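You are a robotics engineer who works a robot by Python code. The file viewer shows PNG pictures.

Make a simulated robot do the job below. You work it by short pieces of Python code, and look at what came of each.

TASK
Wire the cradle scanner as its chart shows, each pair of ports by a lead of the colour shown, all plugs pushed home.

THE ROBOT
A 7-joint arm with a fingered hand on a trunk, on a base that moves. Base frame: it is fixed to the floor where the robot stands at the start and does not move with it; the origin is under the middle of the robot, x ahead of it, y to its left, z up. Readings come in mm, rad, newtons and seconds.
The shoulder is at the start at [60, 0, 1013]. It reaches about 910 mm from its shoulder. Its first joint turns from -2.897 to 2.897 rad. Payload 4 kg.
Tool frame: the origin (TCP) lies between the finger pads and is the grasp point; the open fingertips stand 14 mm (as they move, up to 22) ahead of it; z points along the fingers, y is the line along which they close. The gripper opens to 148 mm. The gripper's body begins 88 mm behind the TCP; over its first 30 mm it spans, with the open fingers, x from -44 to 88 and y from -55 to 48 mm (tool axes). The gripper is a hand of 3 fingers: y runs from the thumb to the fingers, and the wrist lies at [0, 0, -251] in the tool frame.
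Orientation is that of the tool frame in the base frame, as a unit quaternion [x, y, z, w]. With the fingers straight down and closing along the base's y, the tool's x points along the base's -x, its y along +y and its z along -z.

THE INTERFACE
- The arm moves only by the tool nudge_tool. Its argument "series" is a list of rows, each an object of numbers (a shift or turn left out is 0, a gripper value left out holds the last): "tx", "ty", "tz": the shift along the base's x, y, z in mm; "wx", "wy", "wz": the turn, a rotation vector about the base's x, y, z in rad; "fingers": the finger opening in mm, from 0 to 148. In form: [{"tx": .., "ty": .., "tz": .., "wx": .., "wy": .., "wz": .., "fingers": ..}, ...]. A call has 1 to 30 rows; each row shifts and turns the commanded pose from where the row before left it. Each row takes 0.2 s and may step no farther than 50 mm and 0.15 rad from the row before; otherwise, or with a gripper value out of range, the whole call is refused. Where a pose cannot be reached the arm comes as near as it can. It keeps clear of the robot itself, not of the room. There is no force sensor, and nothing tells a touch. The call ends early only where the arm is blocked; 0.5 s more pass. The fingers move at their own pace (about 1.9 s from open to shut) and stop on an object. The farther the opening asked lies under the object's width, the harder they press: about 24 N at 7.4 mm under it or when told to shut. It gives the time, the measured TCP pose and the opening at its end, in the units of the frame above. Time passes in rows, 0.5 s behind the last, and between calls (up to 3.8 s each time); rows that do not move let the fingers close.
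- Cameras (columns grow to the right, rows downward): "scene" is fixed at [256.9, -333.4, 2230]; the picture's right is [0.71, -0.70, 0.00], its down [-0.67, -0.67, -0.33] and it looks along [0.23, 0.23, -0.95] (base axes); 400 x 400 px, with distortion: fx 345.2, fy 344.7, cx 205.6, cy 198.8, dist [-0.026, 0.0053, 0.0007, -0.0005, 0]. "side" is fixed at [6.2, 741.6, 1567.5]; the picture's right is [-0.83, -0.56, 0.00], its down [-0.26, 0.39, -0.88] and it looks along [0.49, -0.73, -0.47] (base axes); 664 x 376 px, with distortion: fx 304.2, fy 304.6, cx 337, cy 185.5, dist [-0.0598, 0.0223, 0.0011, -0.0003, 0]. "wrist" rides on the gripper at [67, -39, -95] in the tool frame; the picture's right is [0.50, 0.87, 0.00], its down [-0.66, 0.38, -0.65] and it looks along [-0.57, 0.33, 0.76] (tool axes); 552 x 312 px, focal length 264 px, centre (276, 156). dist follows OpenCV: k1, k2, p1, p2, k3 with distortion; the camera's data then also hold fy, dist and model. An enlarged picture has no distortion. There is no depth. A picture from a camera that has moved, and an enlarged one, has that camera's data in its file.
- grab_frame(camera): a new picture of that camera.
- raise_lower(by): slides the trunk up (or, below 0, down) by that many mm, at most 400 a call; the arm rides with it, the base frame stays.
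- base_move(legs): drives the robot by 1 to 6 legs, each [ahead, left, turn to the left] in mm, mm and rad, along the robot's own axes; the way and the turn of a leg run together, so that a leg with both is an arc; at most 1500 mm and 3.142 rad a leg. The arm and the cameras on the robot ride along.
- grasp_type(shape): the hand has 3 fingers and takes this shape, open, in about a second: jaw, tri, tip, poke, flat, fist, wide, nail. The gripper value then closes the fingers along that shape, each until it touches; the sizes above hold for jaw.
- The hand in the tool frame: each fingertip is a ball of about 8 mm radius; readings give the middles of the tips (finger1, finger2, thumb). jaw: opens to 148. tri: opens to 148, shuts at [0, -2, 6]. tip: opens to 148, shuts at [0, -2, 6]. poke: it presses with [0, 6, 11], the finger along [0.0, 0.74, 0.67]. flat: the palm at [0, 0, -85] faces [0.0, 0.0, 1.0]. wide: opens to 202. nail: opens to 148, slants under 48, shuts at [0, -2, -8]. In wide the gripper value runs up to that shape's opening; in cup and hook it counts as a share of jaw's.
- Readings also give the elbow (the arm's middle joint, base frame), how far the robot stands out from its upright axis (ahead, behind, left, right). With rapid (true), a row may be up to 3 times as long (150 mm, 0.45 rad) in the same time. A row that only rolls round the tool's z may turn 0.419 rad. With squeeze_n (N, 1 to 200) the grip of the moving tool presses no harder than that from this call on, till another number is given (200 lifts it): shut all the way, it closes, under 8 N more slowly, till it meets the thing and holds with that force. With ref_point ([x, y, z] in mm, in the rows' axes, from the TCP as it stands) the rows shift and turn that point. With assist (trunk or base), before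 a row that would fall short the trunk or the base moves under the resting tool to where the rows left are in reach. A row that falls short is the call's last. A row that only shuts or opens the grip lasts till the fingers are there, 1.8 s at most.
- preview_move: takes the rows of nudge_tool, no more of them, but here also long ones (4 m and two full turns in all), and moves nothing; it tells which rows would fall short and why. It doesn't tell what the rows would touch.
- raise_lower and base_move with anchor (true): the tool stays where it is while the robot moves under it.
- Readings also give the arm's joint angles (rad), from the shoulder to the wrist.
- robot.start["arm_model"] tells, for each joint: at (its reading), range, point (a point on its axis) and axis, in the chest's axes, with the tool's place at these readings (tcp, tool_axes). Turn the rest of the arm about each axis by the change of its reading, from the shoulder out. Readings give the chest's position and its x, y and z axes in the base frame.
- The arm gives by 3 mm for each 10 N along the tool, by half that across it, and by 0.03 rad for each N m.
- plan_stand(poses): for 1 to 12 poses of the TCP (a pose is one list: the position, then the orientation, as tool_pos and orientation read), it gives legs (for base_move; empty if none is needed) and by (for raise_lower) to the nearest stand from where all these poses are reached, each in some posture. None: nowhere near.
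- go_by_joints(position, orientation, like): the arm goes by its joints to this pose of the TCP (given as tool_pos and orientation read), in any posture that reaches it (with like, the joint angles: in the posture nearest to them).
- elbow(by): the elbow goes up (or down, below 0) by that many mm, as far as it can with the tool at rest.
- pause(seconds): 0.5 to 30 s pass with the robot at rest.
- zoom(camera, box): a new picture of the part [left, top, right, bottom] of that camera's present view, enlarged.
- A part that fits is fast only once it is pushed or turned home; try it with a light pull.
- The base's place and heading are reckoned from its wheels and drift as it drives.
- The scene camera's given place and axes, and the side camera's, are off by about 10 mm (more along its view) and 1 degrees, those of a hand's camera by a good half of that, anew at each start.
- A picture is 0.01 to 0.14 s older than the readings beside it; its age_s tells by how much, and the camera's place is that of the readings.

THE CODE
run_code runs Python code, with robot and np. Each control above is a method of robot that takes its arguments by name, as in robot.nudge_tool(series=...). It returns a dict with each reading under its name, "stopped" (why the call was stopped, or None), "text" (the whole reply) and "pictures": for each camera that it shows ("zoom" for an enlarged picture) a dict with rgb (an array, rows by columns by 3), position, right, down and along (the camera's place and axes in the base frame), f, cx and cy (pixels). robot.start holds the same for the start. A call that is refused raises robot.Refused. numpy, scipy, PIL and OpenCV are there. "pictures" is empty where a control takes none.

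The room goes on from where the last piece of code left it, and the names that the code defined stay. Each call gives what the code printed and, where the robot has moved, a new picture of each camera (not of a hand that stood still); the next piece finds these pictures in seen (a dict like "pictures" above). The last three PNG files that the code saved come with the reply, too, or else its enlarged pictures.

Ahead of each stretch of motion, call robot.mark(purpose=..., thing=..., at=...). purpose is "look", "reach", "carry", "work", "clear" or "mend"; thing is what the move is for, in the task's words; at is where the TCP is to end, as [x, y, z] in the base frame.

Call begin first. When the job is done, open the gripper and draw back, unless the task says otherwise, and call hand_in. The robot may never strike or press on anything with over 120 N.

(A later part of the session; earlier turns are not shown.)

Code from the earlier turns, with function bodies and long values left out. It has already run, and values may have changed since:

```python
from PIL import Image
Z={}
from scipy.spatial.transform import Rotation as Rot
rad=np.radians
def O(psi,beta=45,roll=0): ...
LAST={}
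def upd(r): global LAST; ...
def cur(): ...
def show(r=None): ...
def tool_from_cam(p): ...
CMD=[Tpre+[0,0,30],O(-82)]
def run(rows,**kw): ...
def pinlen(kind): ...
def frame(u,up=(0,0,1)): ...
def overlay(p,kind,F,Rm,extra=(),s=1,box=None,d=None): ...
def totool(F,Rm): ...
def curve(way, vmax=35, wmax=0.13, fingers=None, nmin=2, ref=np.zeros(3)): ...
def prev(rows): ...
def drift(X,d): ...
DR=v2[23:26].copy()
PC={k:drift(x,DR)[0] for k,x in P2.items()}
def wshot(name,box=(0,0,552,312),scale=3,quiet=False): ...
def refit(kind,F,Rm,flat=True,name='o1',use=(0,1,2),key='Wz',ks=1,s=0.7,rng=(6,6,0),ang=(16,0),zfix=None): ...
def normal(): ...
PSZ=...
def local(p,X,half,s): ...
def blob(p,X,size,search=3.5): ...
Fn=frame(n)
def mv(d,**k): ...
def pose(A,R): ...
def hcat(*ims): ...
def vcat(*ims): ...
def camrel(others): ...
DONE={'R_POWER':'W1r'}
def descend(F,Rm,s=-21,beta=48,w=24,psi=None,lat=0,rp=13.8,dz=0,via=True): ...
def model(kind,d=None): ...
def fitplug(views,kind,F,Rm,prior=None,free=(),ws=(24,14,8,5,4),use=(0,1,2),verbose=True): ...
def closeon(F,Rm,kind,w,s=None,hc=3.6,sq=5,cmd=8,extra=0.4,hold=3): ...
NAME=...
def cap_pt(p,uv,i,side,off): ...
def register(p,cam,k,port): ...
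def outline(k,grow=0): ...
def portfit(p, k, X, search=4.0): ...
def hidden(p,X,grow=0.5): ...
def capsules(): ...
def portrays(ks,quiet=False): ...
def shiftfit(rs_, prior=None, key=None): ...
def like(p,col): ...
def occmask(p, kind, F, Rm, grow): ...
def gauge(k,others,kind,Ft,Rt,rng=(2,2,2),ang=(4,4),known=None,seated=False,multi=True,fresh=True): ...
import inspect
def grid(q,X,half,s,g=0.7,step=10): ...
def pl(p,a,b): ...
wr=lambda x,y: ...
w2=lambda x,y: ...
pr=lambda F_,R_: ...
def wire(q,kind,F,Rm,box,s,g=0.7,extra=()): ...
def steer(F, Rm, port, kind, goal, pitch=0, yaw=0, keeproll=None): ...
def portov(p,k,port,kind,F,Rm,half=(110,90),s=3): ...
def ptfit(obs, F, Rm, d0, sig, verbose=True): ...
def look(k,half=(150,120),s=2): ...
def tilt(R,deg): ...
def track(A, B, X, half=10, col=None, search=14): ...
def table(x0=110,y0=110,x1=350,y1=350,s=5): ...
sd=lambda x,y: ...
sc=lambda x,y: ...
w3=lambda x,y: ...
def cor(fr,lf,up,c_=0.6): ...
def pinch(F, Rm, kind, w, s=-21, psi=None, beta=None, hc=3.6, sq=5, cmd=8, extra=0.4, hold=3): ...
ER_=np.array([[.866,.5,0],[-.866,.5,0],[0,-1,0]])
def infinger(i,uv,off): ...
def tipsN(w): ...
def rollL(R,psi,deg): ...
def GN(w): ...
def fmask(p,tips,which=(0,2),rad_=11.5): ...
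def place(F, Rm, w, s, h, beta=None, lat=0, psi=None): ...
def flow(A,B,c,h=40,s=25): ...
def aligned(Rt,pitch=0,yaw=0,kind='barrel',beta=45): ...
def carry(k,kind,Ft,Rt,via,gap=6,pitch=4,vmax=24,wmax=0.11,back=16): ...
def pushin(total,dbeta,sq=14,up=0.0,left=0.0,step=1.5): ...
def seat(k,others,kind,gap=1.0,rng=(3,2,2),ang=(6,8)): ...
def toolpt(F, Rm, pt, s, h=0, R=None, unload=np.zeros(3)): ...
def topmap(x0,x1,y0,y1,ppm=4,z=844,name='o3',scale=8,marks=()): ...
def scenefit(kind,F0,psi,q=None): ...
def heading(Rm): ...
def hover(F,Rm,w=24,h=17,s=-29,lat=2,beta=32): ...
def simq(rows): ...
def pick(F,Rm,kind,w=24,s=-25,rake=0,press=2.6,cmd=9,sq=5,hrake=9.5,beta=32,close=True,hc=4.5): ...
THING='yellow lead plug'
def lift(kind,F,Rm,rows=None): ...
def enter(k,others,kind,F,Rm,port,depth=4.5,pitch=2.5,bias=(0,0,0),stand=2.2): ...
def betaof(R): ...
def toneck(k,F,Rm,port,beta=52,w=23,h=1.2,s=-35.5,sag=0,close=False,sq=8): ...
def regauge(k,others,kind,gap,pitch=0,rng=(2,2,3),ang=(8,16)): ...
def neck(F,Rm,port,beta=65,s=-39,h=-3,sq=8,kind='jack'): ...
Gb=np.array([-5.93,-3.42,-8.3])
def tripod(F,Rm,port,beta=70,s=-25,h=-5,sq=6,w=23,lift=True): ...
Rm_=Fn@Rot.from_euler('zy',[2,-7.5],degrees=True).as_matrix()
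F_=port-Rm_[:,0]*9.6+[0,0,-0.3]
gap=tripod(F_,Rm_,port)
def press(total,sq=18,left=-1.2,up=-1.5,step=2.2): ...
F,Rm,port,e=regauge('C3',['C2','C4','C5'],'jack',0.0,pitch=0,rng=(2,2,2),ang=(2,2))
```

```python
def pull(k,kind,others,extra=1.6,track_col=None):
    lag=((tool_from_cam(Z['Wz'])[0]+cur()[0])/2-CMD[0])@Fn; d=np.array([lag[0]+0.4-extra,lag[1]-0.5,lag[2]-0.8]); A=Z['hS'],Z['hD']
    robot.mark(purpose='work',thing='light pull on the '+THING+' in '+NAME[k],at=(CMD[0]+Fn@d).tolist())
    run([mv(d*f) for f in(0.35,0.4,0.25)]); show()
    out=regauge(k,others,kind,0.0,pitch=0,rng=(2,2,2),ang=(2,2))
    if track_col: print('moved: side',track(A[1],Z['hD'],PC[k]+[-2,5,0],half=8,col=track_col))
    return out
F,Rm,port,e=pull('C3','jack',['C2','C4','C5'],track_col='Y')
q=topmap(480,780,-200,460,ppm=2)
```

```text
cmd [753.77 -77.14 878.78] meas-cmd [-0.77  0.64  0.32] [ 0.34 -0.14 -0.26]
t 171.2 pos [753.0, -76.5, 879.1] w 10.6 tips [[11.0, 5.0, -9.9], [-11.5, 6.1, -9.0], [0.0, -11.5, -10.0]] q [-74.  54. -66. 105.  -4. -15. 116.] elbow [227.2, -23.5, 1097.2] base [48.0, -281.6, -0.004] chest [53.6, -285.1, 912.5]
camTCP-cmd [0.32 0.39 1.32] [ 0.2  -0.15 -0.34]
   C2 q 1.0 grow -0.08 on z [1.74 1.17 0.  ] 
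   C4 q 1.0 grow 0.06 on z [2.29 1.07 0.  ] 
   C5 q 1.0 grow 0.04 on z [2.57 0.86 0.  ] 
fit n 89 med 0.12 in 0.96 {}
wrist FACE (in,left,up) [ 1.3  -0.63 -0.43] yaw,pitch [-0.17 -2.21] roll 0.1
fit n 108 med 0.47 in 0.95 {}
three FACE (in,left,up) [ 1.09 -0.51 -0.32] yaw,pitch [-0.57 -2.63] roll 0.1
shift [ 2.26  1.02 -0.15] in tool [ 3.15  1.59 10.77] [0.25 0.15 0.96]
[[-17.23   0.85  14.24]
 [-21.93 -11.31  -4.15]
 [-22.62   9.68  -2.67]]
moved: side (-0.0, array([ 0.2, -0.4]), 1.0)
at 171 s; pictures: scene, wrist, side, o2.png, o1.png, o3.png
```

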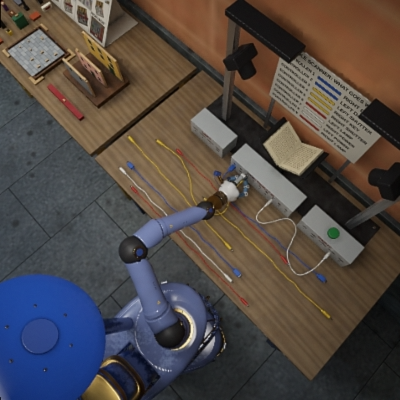

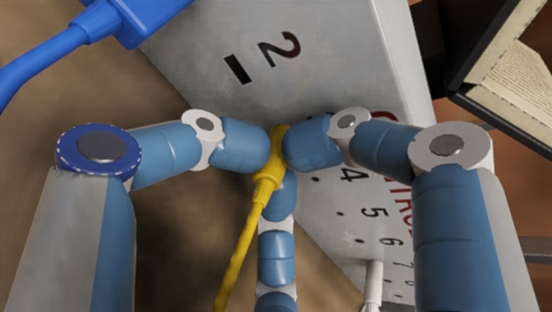

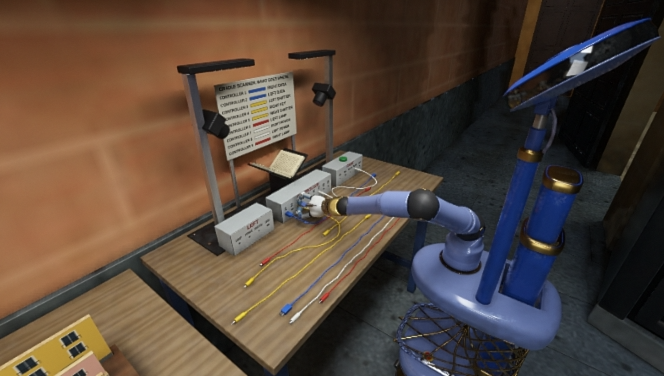

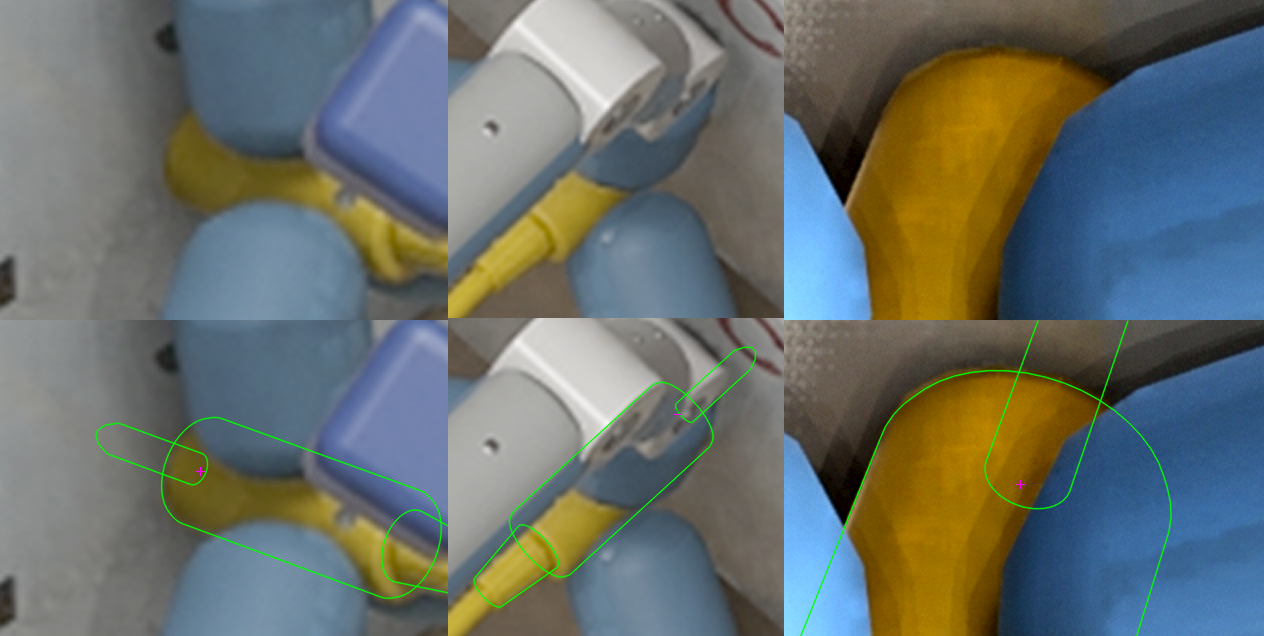

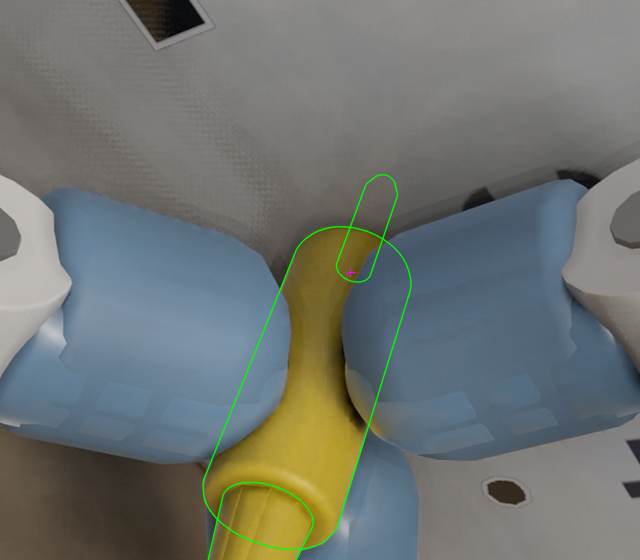

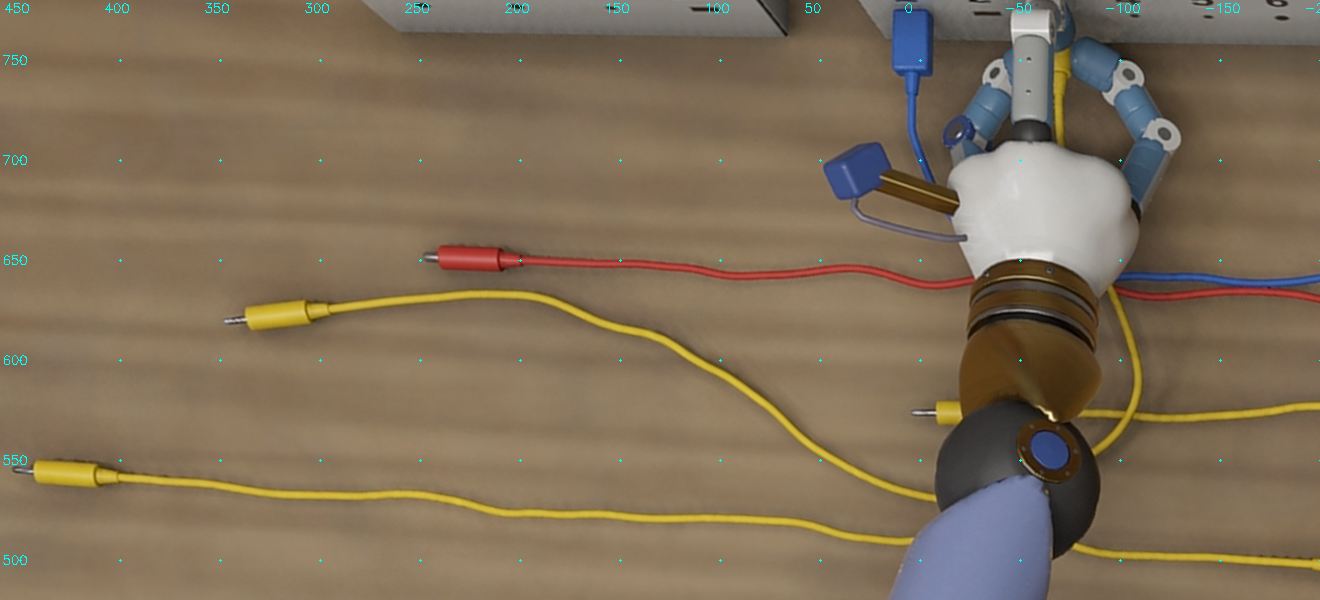

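```python
DONE['C3']='Y1r'
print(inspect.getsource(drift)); print(DR); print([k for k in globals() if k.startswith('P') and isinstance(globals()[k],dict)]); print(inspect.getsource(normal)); print(LAST['stands out'], LAST['trunk travel left (down, up)'])
def wristof(T,R): return T-R[:,2]*251
poses={'L_LAMP':(PC['L_LAMP']+[-25,0,2],O(0,42)),'R_LAMP':(PC['R_LAMP']+[-25,0,2],O(0,42)),'B1r':(np.array([663,-585,846.]),O(-88,32)),'Y3l':(np.array([544,428,846.]),O(92,32)),'R1l':(np.array([664,228,846.]),O(90,32)),'Y2r':(np.array([568,-675,846.]),O(-90,32)),'R2r':(np.array([383,-420,846.]),O(-90,32)),'W2r':(np.array([405,-316,846.]),O(-90,32)),'Y3r':(np.array([497,-226,846.]),O(-90,32))}
for by in(-281,-190,-170,-150):
    for dz in(0,80):
        sh_=np.array([114+12,by-3,913+dz]); print(by,dz,{k:int(np.linalg.norm(wristof(*v_)-sh_)) for k,v_ in poses.items()})
```

```text
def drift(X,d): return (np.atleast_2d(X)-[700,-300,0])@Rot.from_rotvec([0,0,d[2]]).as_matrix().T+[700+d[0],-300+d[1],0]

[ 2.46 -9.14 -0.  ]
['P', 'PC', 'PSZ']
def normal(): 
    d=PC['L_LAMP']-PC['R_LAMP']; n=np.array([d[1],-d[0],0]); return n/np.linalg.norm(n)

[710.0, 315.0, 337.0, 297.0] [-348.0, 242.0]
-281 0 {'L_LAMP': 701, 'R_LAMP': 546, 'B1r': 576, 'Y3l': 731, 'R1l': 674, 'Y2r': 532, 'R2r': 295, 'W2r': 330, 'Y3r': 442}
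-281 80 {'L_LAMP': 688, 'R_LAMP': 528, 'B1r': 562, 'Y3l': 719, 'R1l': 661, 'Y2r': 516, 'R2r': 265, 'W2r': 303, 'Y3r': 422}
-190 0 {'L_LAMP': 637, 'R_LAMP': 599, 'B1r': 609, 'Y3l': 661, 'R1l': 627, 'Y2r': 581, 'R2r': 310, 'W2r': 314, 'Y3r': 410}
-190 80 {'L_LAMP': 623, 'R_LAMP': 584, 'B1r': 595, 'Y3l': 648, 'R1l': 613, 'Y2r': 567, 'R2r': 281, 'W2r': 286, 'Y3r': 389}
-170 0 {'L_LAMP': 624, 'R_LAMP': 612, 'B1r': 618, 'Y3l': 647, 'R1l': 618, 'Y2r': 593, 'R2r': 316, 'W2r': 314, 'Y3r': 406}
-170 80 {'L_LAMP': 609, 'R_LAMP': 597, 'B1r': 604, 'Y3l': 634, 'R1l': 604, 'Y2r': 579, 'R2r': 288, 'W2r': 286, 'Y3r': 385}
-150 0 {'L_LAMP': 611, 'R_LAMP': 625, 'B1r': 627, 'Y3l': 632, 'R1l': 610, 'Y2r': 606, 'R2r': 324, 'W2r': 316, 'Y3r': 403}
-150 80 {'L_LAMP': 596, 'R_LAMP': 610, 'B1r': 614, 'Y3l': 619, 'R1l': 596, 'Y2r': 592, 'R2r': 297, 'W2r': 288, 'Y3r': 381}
at 171 s; pictures: none, as the robot has not moved
```

```python
n=normal(); T0,R0=CMD[0].copy(),CMD[1].copy(); T1=np.array([708,-72,912.])
robot.mark(purpose='clear',thing='yellow lead plug in port 3',at=T1.tolist())
run([dict(fingers=24)]+curve([(T0-n*14+[0,0,17],tilt(R0,-9)),(T1,O(5,45))],vmax=22,wmax=0.135))
robot.mark(purpose='reach',thing='red lead, left-hand plug',at=(T1+[0,130,0]).tolist())
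b0=np.array(LAST['robot x, y, heading']); upd(robot.base_move(legs=[[0,130,0]])); b1_=np.array(LAST['robot x, y, heading']); show(); print(LAST['text'][:200])
Rz=Rot.from_rotvec([0,0,b1_[2]-b0[2]]).as_matrix(); CMD[0]=np.r_[b1_[:2],0]+Rz@(CMD[0]-np.r_[b0[:2],0]); CMD[1]=Rz@CMD[1]
print('cmd',CMD[0],cur()[0]-CMD[0]); p=wshot('Wf',(0,0,552,312),3); wshot('Wz',(160,60,400,220),6,quiet=True)
Image.fromarray(overlay(p,None,F,Rm,extra=[[PC[k]] for k in PSZ],s=0.75)).save('o1.png')
```

```text
cmd [708. -72. 912.] meas-cmd [-0.7 -1.5 -0.1] [-0.08 -0.18 -0.01]
t 175.3 pos [706.6, 61.2, 911.9] w 23.6 tips [[17.0, 10.2, -7.9], [-15.9, 10.4, -8.4], [0.4, -20.9, -8.0]] q [-45.  24. -24.  96. -15.  20.  93.] elbow [242.6, -49.8, 1207.6] base [51.3, -150.6, -0.004] chest [52.8, -152.6, 912.1]
clock: 175.3
tool_pos: [706.6, 61.2, 911.9]
orientation: [0.881, 0.278, 0.374, 0.085]
width: 23.6
shape: nail
fingertips: [[17.0, 10.2, -7.9], [-15.9, 10.4, -8.4], [0.4, -20.9, -8.0]]
joint angles: [-
cmd [711.6  59.  912. ] [-5.   2.2 -0.1]
camTCP-cmd [-4.21  2.34  0.69] [-0.15  0.04 -0.08]
at 175 s; pictures: scene, wrist, side, o1.png
```

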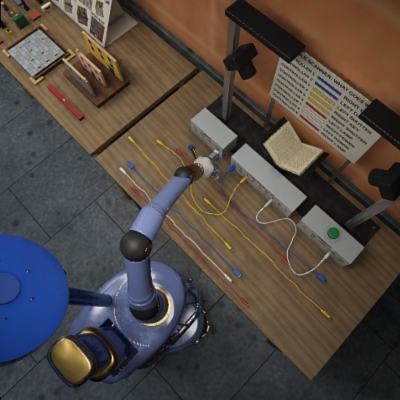

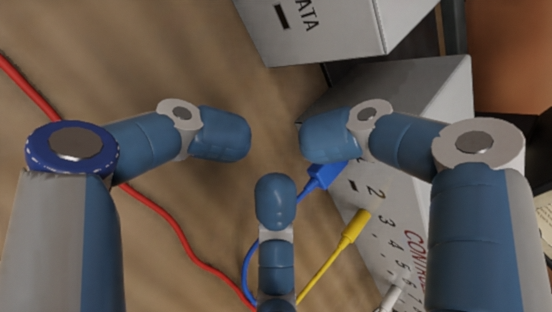

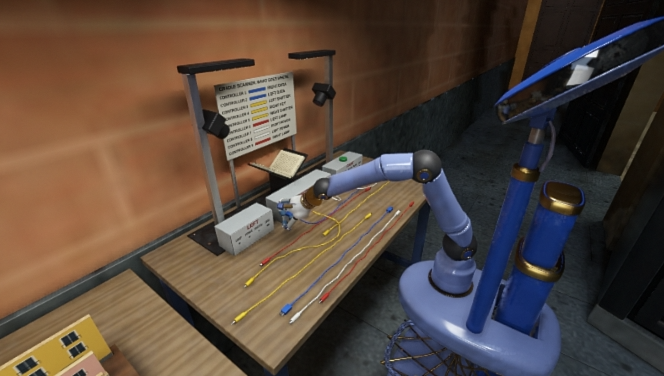

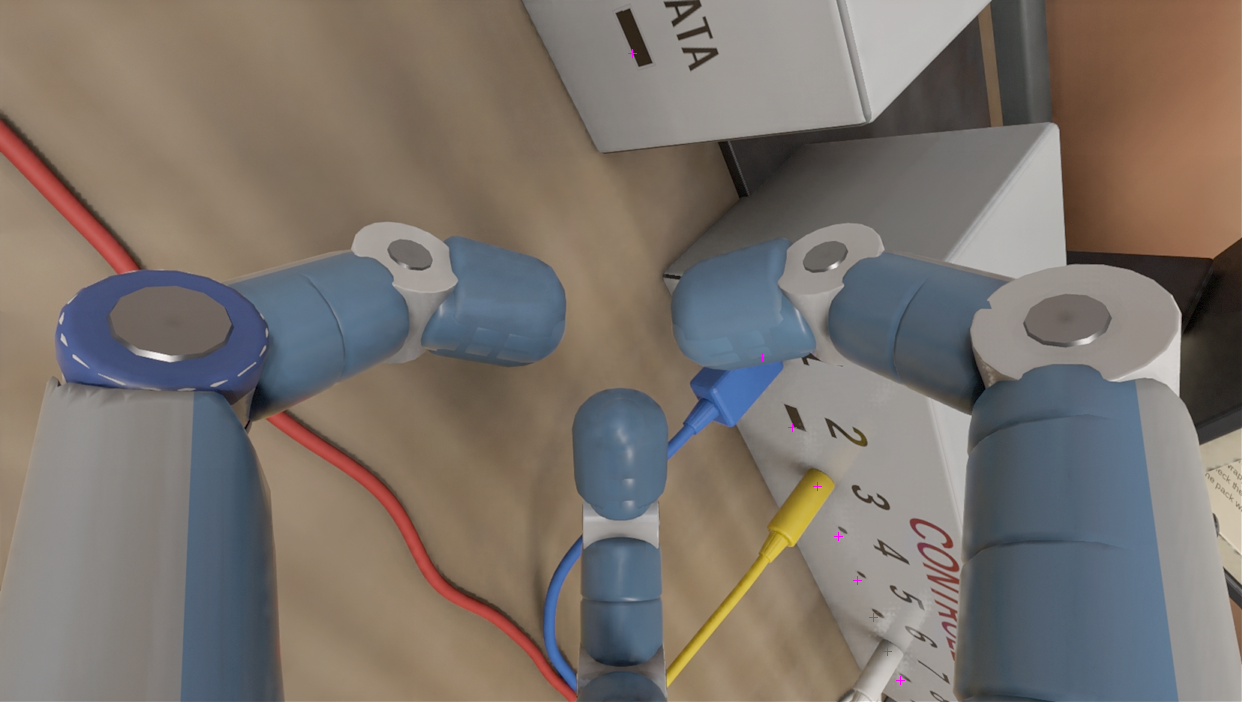

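```python
CMD[0]=np.array([707.0,61.0,912.]); PCold={k:v_.copy() for k,v_ in PC.items()}
for k in PC: PC[k]=PC[k]+[2.5,3.5,0]
rs_=portrays(['L_DATA','C2','C4','C5','C6']); sh,fun=shiftfit(rs_,key='C2'); print(sh,np.abs(fun).max())
d=np.array([2.5,3.5,0])+np.r_[sh[:2],0]; print('total',d)
for k in PC: PC[k]=PCold[k]+d
DR=np.array(DR,float)+np.r_[d[:2],0]; Fn=frame(normal())
q=topmap(590,700,150,360,ppm=5); Fr_,Rr_=scenefit('barrel',np.array([653,244.]),90)
```

```text
L_DATA q 1.0 grow -0.05 on z [-0.05 -1.    0.  ] 
   C2 q 1.0 grow -0.01 on z [ 0.53 -1.72  0.  ] 
   C4 q 1.0 grow 0.05 on z [ 0.85 -3.39  0.  ] 
   C5 q 1.0 grow -0.0 on z [ 1.01 -4.07  0.  ] 
   C6 q 1.0 grow -0.0 on z [ 1.2 -5.5  0. ] 
[-0.04 -0.99  0.72] 2.2046982072563814
total [2.46 2.51 0.  ]
fit n 63 med 0.1 in 1.0 {}
F [653.61 241.66 845.6 ] psi 87.6
at 175 s; pictures: o3.png
```

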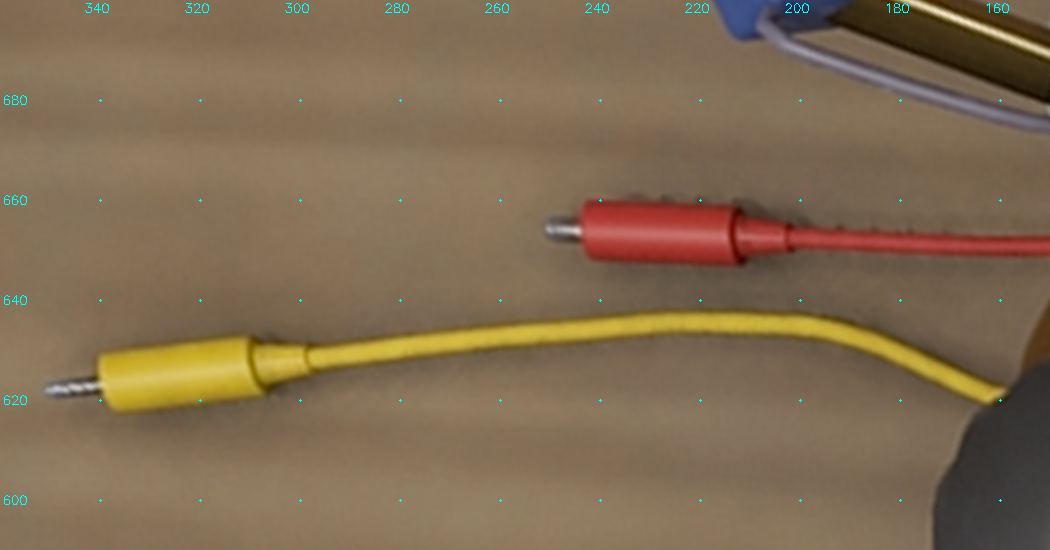

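```python
THING='red lead plug'
Th,Rh=hover(Fr_,Rr_,lat=0)
rows=curve([(np.array([680,140,908.]),O(45,38)),(Th+[2,-6,20],O(82,33)),(Th,Rh)],vmax=30,wmax=0.135); print(len(rows)); prev(rows); print(simq(rows)[[0,len(rows)//2,-1]].round(0))
robot.mark(purpose='reach',thing='red lead, left-hand plug',at=Th.tolist())
run(rows); show(); p=wshot('Wz',(160,60,400,220),6); F,Rm=refit('barrel',Fr_,Rr_,rng=(5,5,0),ang=(4,0))
```

```text
12
preview: every row is in reach
fingertips at the last pose, as now bent (base frame): [[653.0, 238.0, 877.0], [669.0, 212.0, 862.0], [635.0, 214.0, 861.0]]
[[-40.  23. -19.  96. -13.  20.  86.]
 [ -5.  31.  26.  83.   8.  37.  25.]
 [ -8.  49.  34.  59.   2.  59.  -0.]]
cmd [652.92 225.02 860.64] meas-cmd [-0.12  0.48 -1.24] [-0.12 -0.05  0.  ]
t 178.2 pos [652.8, 225.5, 859.4] w 23.6 tips [[17.0, 10.2, -7.9], [-15.9, 10.4, -8.4], [0.4, -20.9, -8.0]] q [-9. 49. 33. 60.  3. 59. -1.] elbow [380.0, -92.5, 1111.7] base [51.2, -151.0, -0.004] chest [52.4, -153.9, 912.8]
camTCP-cmd [-1.56 -0.43  0.1 ] [-0.14 -0.16  0.04]
fit n 152 med 0.24 in 0.88 {}
F [655.88 241.03 845.78] u [0.04 1.   0.  ] psi 87.7
[[ -3.94   3.56  32.15]
 [-28.33 -13.09  17.63]
 [-29.4   22.16  16.38]]
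at 178 s; pictures: scene, wrist, side, o1.png
```

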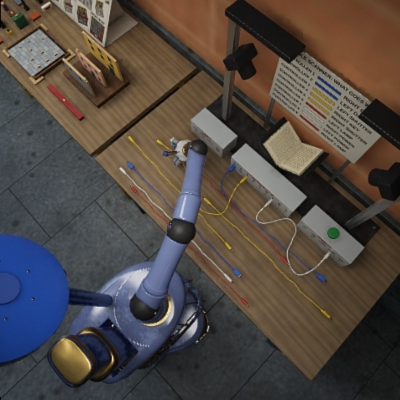

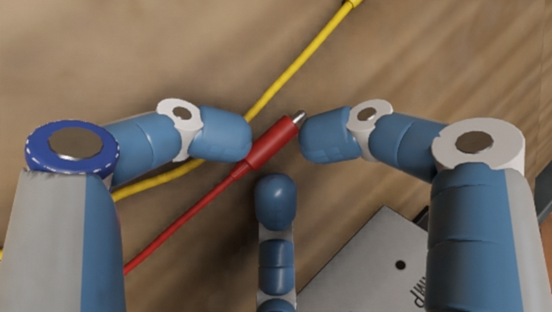

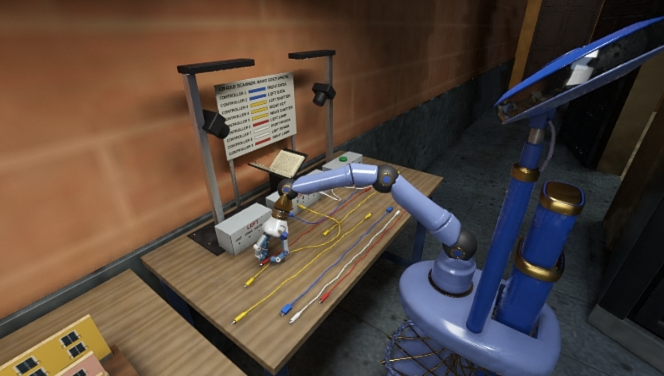

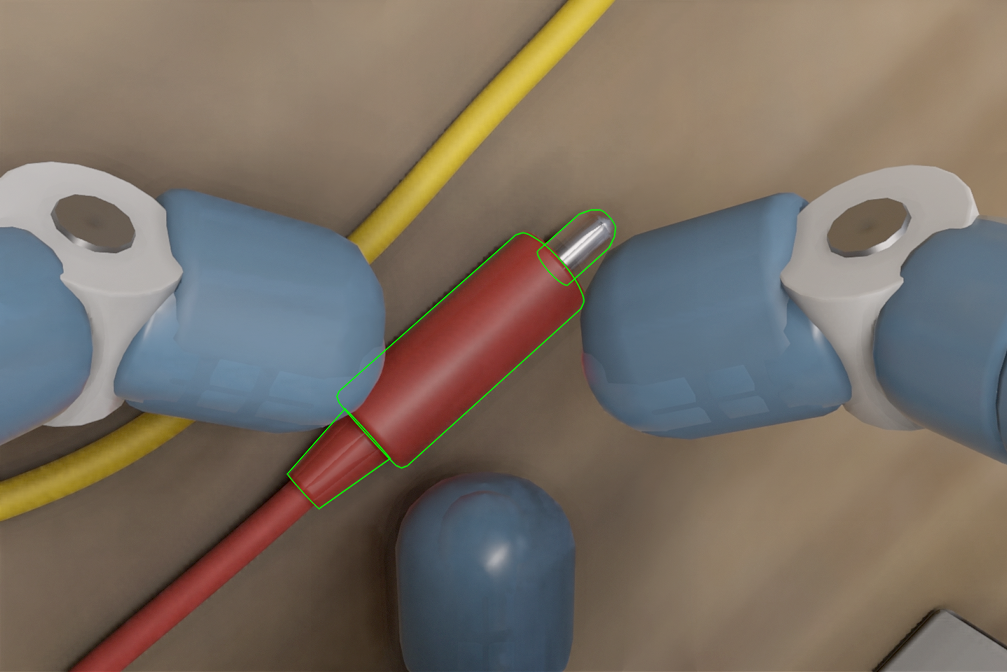

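```python
def tipsN(w): return ER_*(w/2+7.9)+[0,0,-8.2]
def pick(F,Rm,kind,w=21,s=-25,rake=0,press=2.6,cmd=9,sq=5,hrake=10.3,beta=32,close=True,hc=4.5,turn=0.35):
    rp=17.0 if kind=='usb' else 14.2; r0=w/2+7.9; lead=(r0-rp)/2*np.cos(rad(beta)); rise=(r0-rp)/2*np.sin(rad(beta))
    P=lambda h,lat:place(F,Rm,w,s-lead,h,beta=beta,lat=lat,psi=heading(Rm)+turn*lat)
    fg=w if abs(LAST['width']-w)>1.5 else None
    if rake: rows=curve([P(hrake+0.7,0),P(hrake,rake*0.3),P(hrake-0.5,rake*0.92),P(hc+0.5,rake)],vmax=6.5,fingers=fg)
    else: T,R=P(hc+0.5,0); rows=curve([(T+[0,0,5],R),(T,R)],vmax=7,fingers=fg)
    rows+=[dict(tz=-press*0.6),dict(tz=-press*0.4-0.5)]
    if close: rows+=[dict(tz=-rise*0.2,fingers=cmd),dict(tz=-rise*0.2),dict(tz=0.)]
    run(rows,squeeze_n=sq); show(); wshot('Wz',(160,60,400,220),6)
    Rz=Rot.from_rotvec([0,0,rad(turn*rake)]).as_matrix()
    return refit(kind,F+Rm[:,1]*rake+Rm[:,0]*s-Rz@Rm[:,0]*s,Rz@Rm,flat=True,rng=(3,4,1),ang=(8,0))
F,Rm=pick(F,Rm,'barrel',w=20,rake=-17)
```

```text
cmd [675.08 226.04 844.97] meas-cmd [-1.08 -1.54  1.63] [-0.13  0.11 -0.  ]
t 181.1 pos [674.0, 224.5, 846.6] w 13.3 tips [[8.8, 5.1, -10.5], [-11.4, 7.5, -8.8], [0.2, -14.1, -8.5]] q [-10.  51.  31.  57.   3.  57.   4.] elbow [389.9, -86.8, 1096.6] base [51.2, -151.1, -0.004] chest [52.0, -154.0, 912.7]
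camTCP-cmd [ 0.4  -0.06  2.91] [-0.04  0.22 -0.02]
fit n 128 med 0.47 in 0.87 {}
F [674.35 241.81 846.23] u [ 0.03  1.   -0.  ] psi 88.2
[[-12.78  -2.07  15.94]
 [-26.98 -12.63   5.77]
 [-24.66  11.77   5.28]]
at 181 s; pictures: scene, wrist, side, o1.png
```

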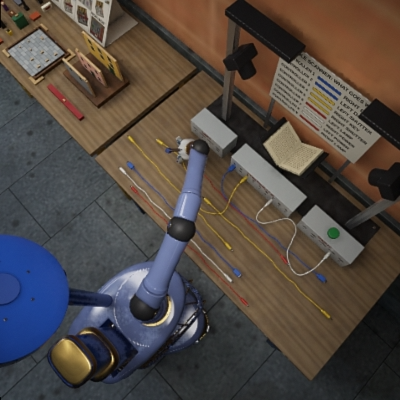

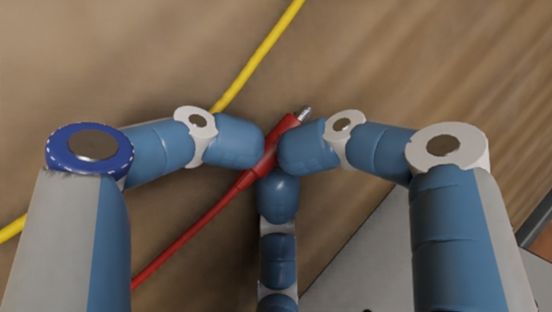

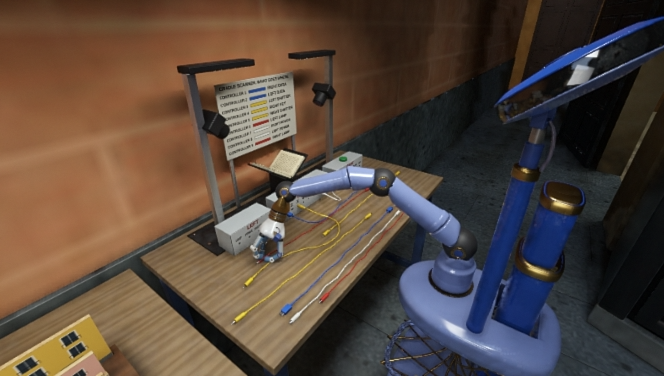

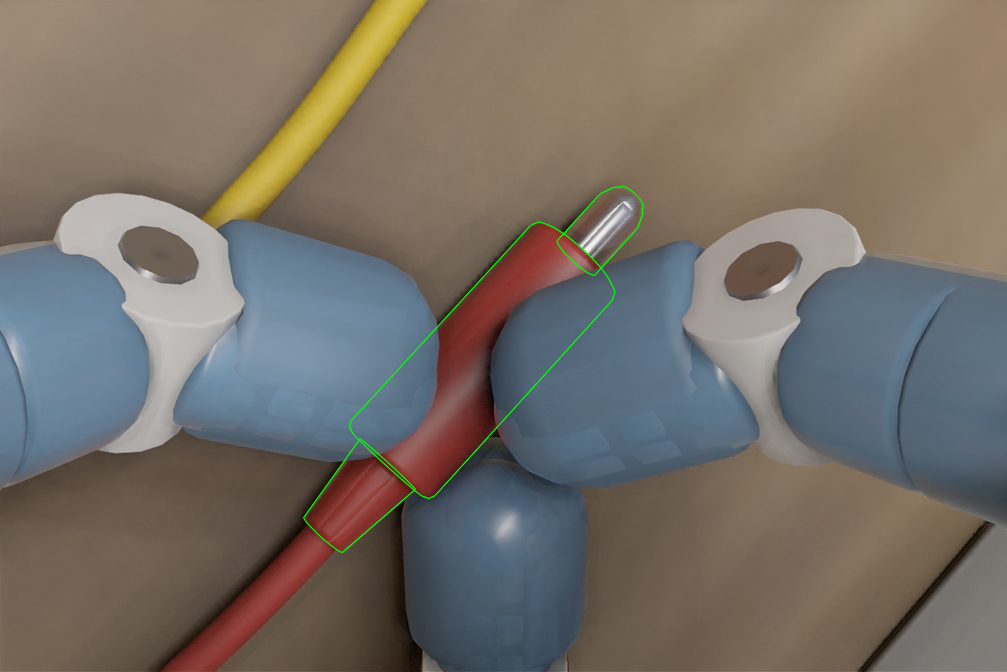

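```python
def settled(F,Rm,kind,droop=6.5):
    # in-hand pose to expect once the plug is off the table
    G=F+Rm[:,0]*-25; R2=Rm@Rot.from_euler('y',droop,degrees=True).as_matrix(); return totool(G+R2[:,0]*25,R2)
def carry(k,kind,F,Rm,via,gap=6,pitch=3,vmax=26,wmax=0.12,back=14,droop=6.5,up=14):
    Ft,Rt=settled(F,Rm,kind,droop); n=normal(); tip_t=Ft+Rt[:,0]*pinlen(kind); Rg=aligned(Rt,pitch,0,kind); goal=PC[k]-n*gap+[0.8,0,0]
    t0=CMD[0]+CMD[1]@tip_t
    way=[(t0+[0,0,up],CMD[1].copy())]+[(np.array(pt,float),R_) for pt,R_ in via]+[(goal-n*back+[0,0,2],Rg),(goal,Rg)]
    robot.mark(purpose='carry',thing=THING+' to '+NAME[k],at=(goal-Rg@tip_t).tolist())
    rows=curve(way,vmax=vmax,wmax=wmax,ref=tip_t)
    z0=rows[0]['tz']; rows=[dict(tz=3.)]+rows; rows[1]['tz']-=3.
    t=robot.preview_move(series=rows[:30])['text']
    if 'every row' not in t: print(t); raise RuntimeError('reach')
    print(len(rows),'rows'); run(rows); show(); return Ft,Rt
OTH={'L_LAMP':['L_POWER','L_SHUT','L_DATA'],'L_POWER':['L_SHUT','L_DATA'],'L_SHUT':['L_POWER','L_DATA'],'L_DATA':['C2']}
Ft,Rt=carry('L_LAMP','barrel',F,Rm,via=[((688,250,880),O(62,36)),((722,243,886),O(22,40))])
F,Rm,port,e=gauge('L_LAMP',OTH['L_LAMP'],'barrel',Ft,Rt,rng=(3,3,3),ang=(10,10))
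```

```text
17 rows
cmd [738.75 235.15 881.61] meas-cmd [-0.85 -1.75 -1.71] [-0.14 -0.25 -0.09]
t 185.5 pos [737.9, 233.4, 879.9] w 11.5 tips [[10.1, 5.1, -10.5], [-11.4, 7.5, -8.8], [0.0, -12.9, -8.0]] q [-53.  55. -29.  47.  -9.  52. 113.] elbow [305.8, 71.1, 1079.2] base [51.2, -151.0, -0.004] chest [52.4, -153.6, 912.7]
camTCP-cmd [-1.06 -0.46 -0.5 ] [-0.13 -0.25 -0.07]
   L_LAMP q 1.0 grow 0.05 on z [-1.    2.31  0.  ] 
   L_POWER q 0.25 grow 0.09 on z [-2.75 -1.35  0.  ] DROP
   L_SHUT q 1.0 grow 0.01 on z [-0.65  2.8   0.  ] 
   L_DATA q 1.0 grow -0.04 on z [-0.45  2.42  0.  ] 
fit n 130 med 0.42 in 0.91 {}
wrist TIP (in,left,up) [-5.28 -1.02  2.4 ] yaw,pitch [2.87 6.85] roll -1.4
fit n 193 med 0.47 in 0.92 {}
three TIP (in,left,up) [-5.27 -1.02  2.39] yaw,pitch [2.83 6.78] roll -1.5
shift [-0.55  1.85 -0.67] in tool [12.41  2.26 11.01] [0.78 0.26 0.57]
[[-13.25  -1.18  17.3 ]
 [-28.43 -11.88   6.09]
 [-24.46  11.12   4.85]]
at 186 s; pictures: scene, wrist, side, o2.png, o1.png
```

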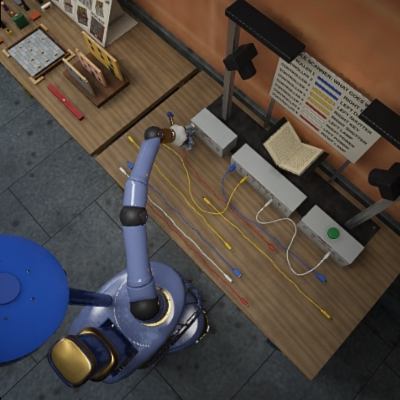

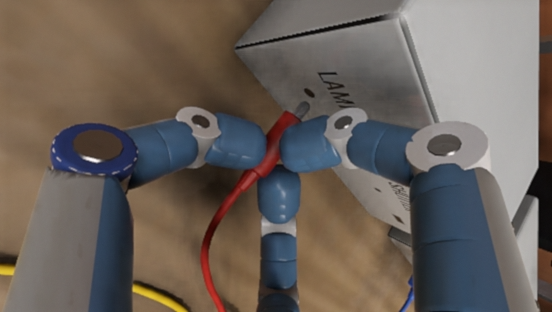

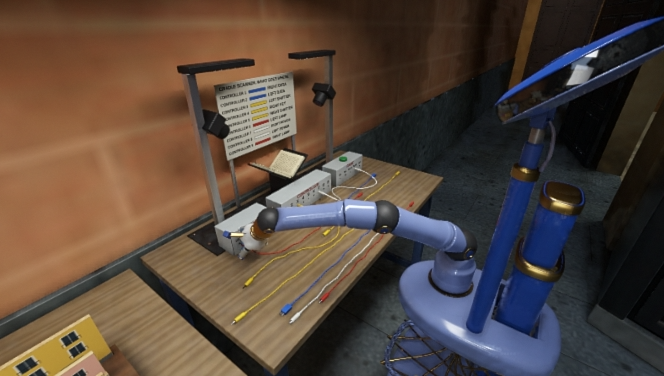

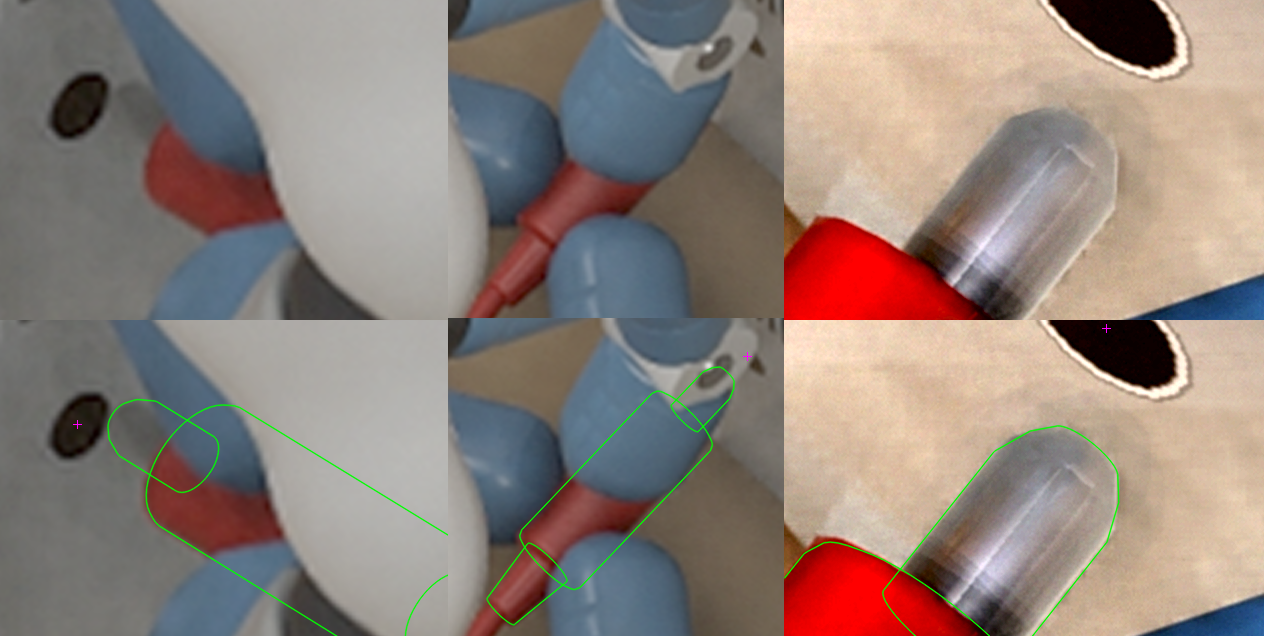

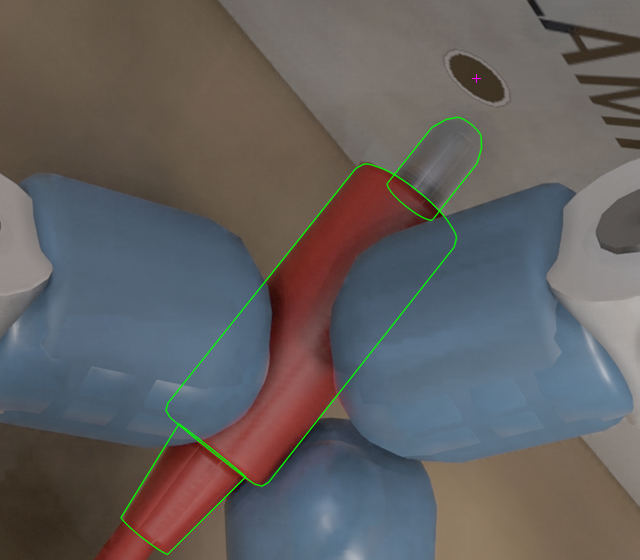

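```python
F,Rm,port,e=enter('L_LAMP',OTH['L_LAMP'],'barrel',F,Rm,port,depth=5.5,pitch=4.5,stand=1.8)
```

```text
cmd [749.44 237.26 880.24] meas-cmd [-1.24  2.34 -0.24] [-0.12 -0.31  0.07]
t 187.6 pos [748.2, 239.6, 880.0] w 11.3 tips [[8.0, 4.9, -10.4], [-12.8, 6.9, -9.1], [0.0, -12.9, -8.0]] q [-49.  63. -28.  30.  -6.  63. 113.] elbow [332.2, 67.8, 1041.3] base [51.1, -151.0, -0.004] chest [51.9, -153.7, 912.8]
camTCP-cmd [-1.4   1.14  0.7 ] [-0.2  -0.42 -0.02]
   L_POWER q 0.44 grow 0.37 on z [ 1.78 -4.33  0.  ] DROP
   L_SHUT q 1.0 grow 0.03 on z [ 1.8  -0.45  0.  ] 
   L_DATA q 1.0 grow -0.01 on z [ 1.92 -1.62  0.  ] 
fit n 91 med 0.48 in 0.92 {}
wrist FACE (in,left,up) [-6.79 -1.21 -1.83] yaw,pitch [-3.96  6.26] roll -1.0
fit n 133 med 0.53 in 0.89 {}
three FACE (in,left,up) [-6.9  -0.72 -1.07] yaw,pitch [-2.45  8.57] roll -1.2
shift [0.98 2.83 1.87] in tool [11.31  3.39  9.48] [0.79 0.32 0.51]
[[-12.35  -1.24  15.95]
 [-27.57 -11.82   6.23]
 [-23.23  11.36   5.49]]
at 188 s; pictures: scene, wrist, side, o2.png, o1.png
```

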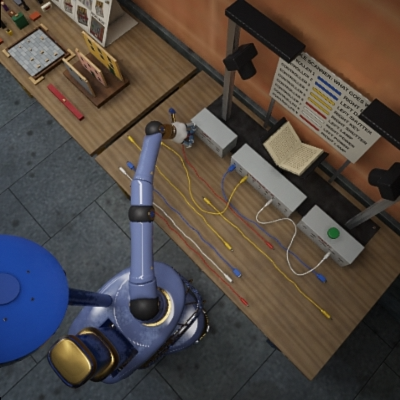

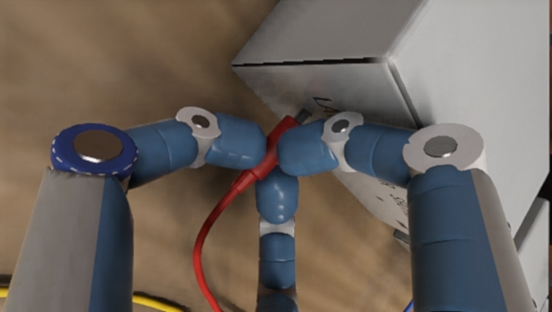

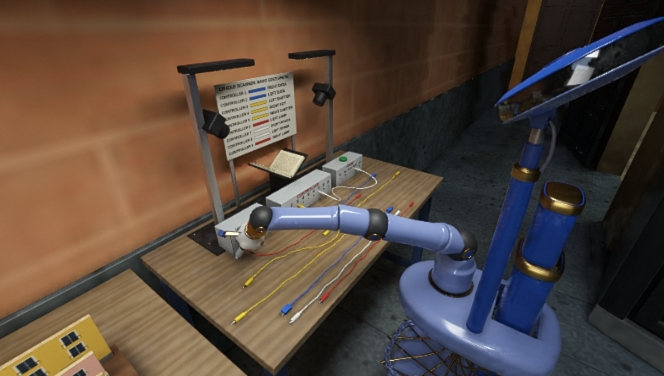

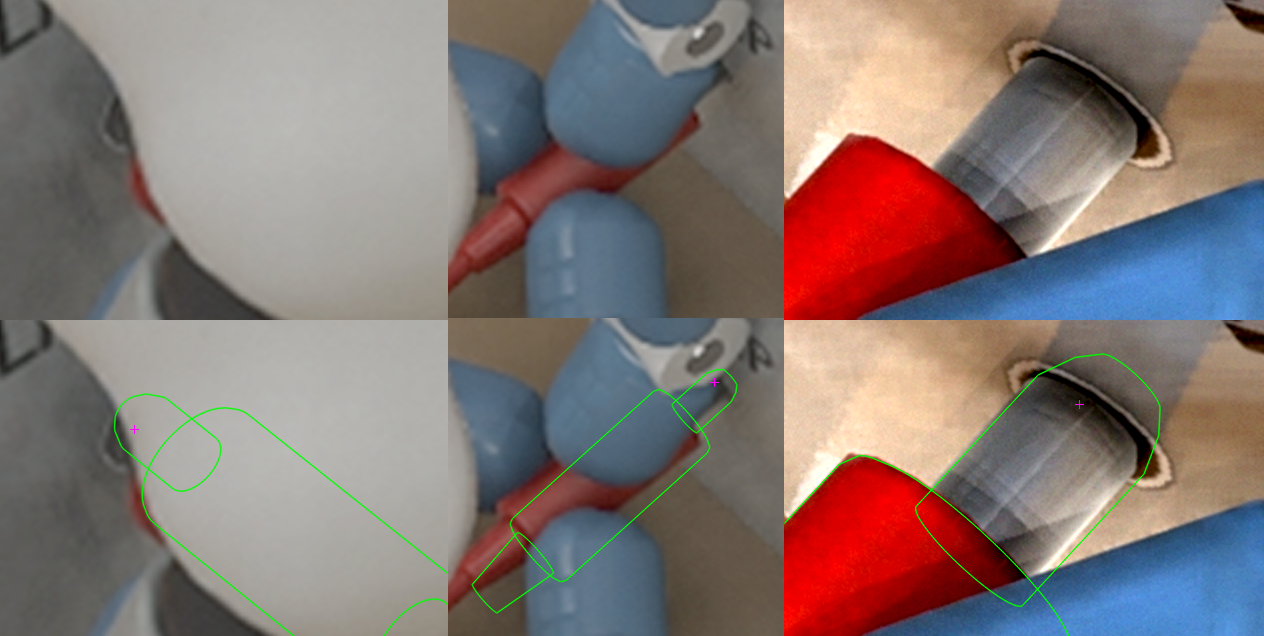

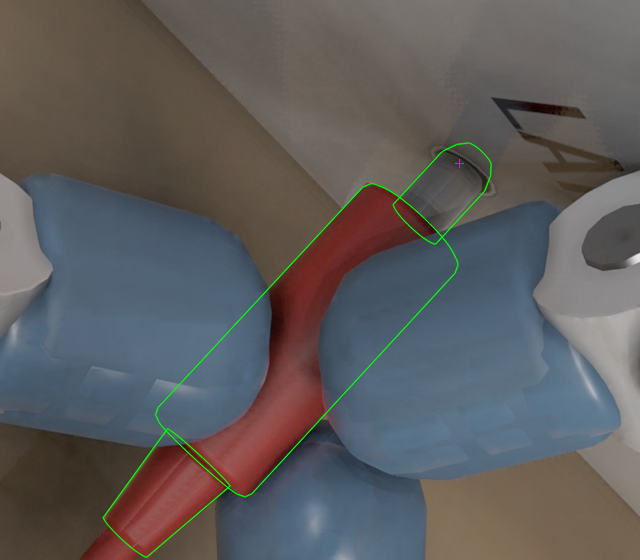

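```python
pushin(6.0,12,sq=7,up=4.0,left=-1.8,step=1.3); show()
F,Rm,port,e=regauge('L_LAMP',OTH['L_LAMP'],'barrel',6.0,pitch=1,rng=(3,2,2),ang=(6,8))
```

```text
cmd [755.   235.37 886.47] meas-cmd [-2.7   2.63 -1.87] [0.06 0.08 0.  ]
t 189.1 pos [752.3, 238.0, 884.6] w 10.6 tips [[9.5, 4.2, -9.6], [-10.9, 8.6, -8.6], [0.8, -14.0, -7.3]] q [-58.  57. -36.  51. -13.  44. 123.] elbow [291.1, 87.1, 1072.1] base [51.3, -151.0, -0.004] chest [52.2, -153.6, 912.7]
camTCP-cmd [-1.86  1.6  -0.8 ] [-0.07  0.18 -0.06]
   L_POWER q 0.56 grow 0.03 on z [1.22 0.57 0.  ] DROP
   L_SHUT q 1.0 grow 0.03 on z [1.32 0.28 0.  ] 
   L_DATA q 1.0 grow -0.01 on z [ 1.44 -0.82  0.  ] 
fit n 98 med 0.58 in 0.92 {}
wrist FACE (in,left,up) [-3.84 -2.07 -1.1 ] yaw,pitch [0.46 1.61] roll 0.5
fit n 128 med 0.49 in 0.88 {}
three FACE (in,left,up) [-3.7  -2.32 -1.43] yaw,pitch [0.24 1.27] roll 0.3
shift [0.35 3.22 1.68] in tool [ 4.29 -0.08 12.93] [0.63 0.18 0.76]
[[-13.01   0.44  19.59]
 [-24.34 -11.49   6.72]
 [-19.94  13.59   5.76]]
at 189 s; pictures: scene, wrist, side, o2.png, o1.png
```

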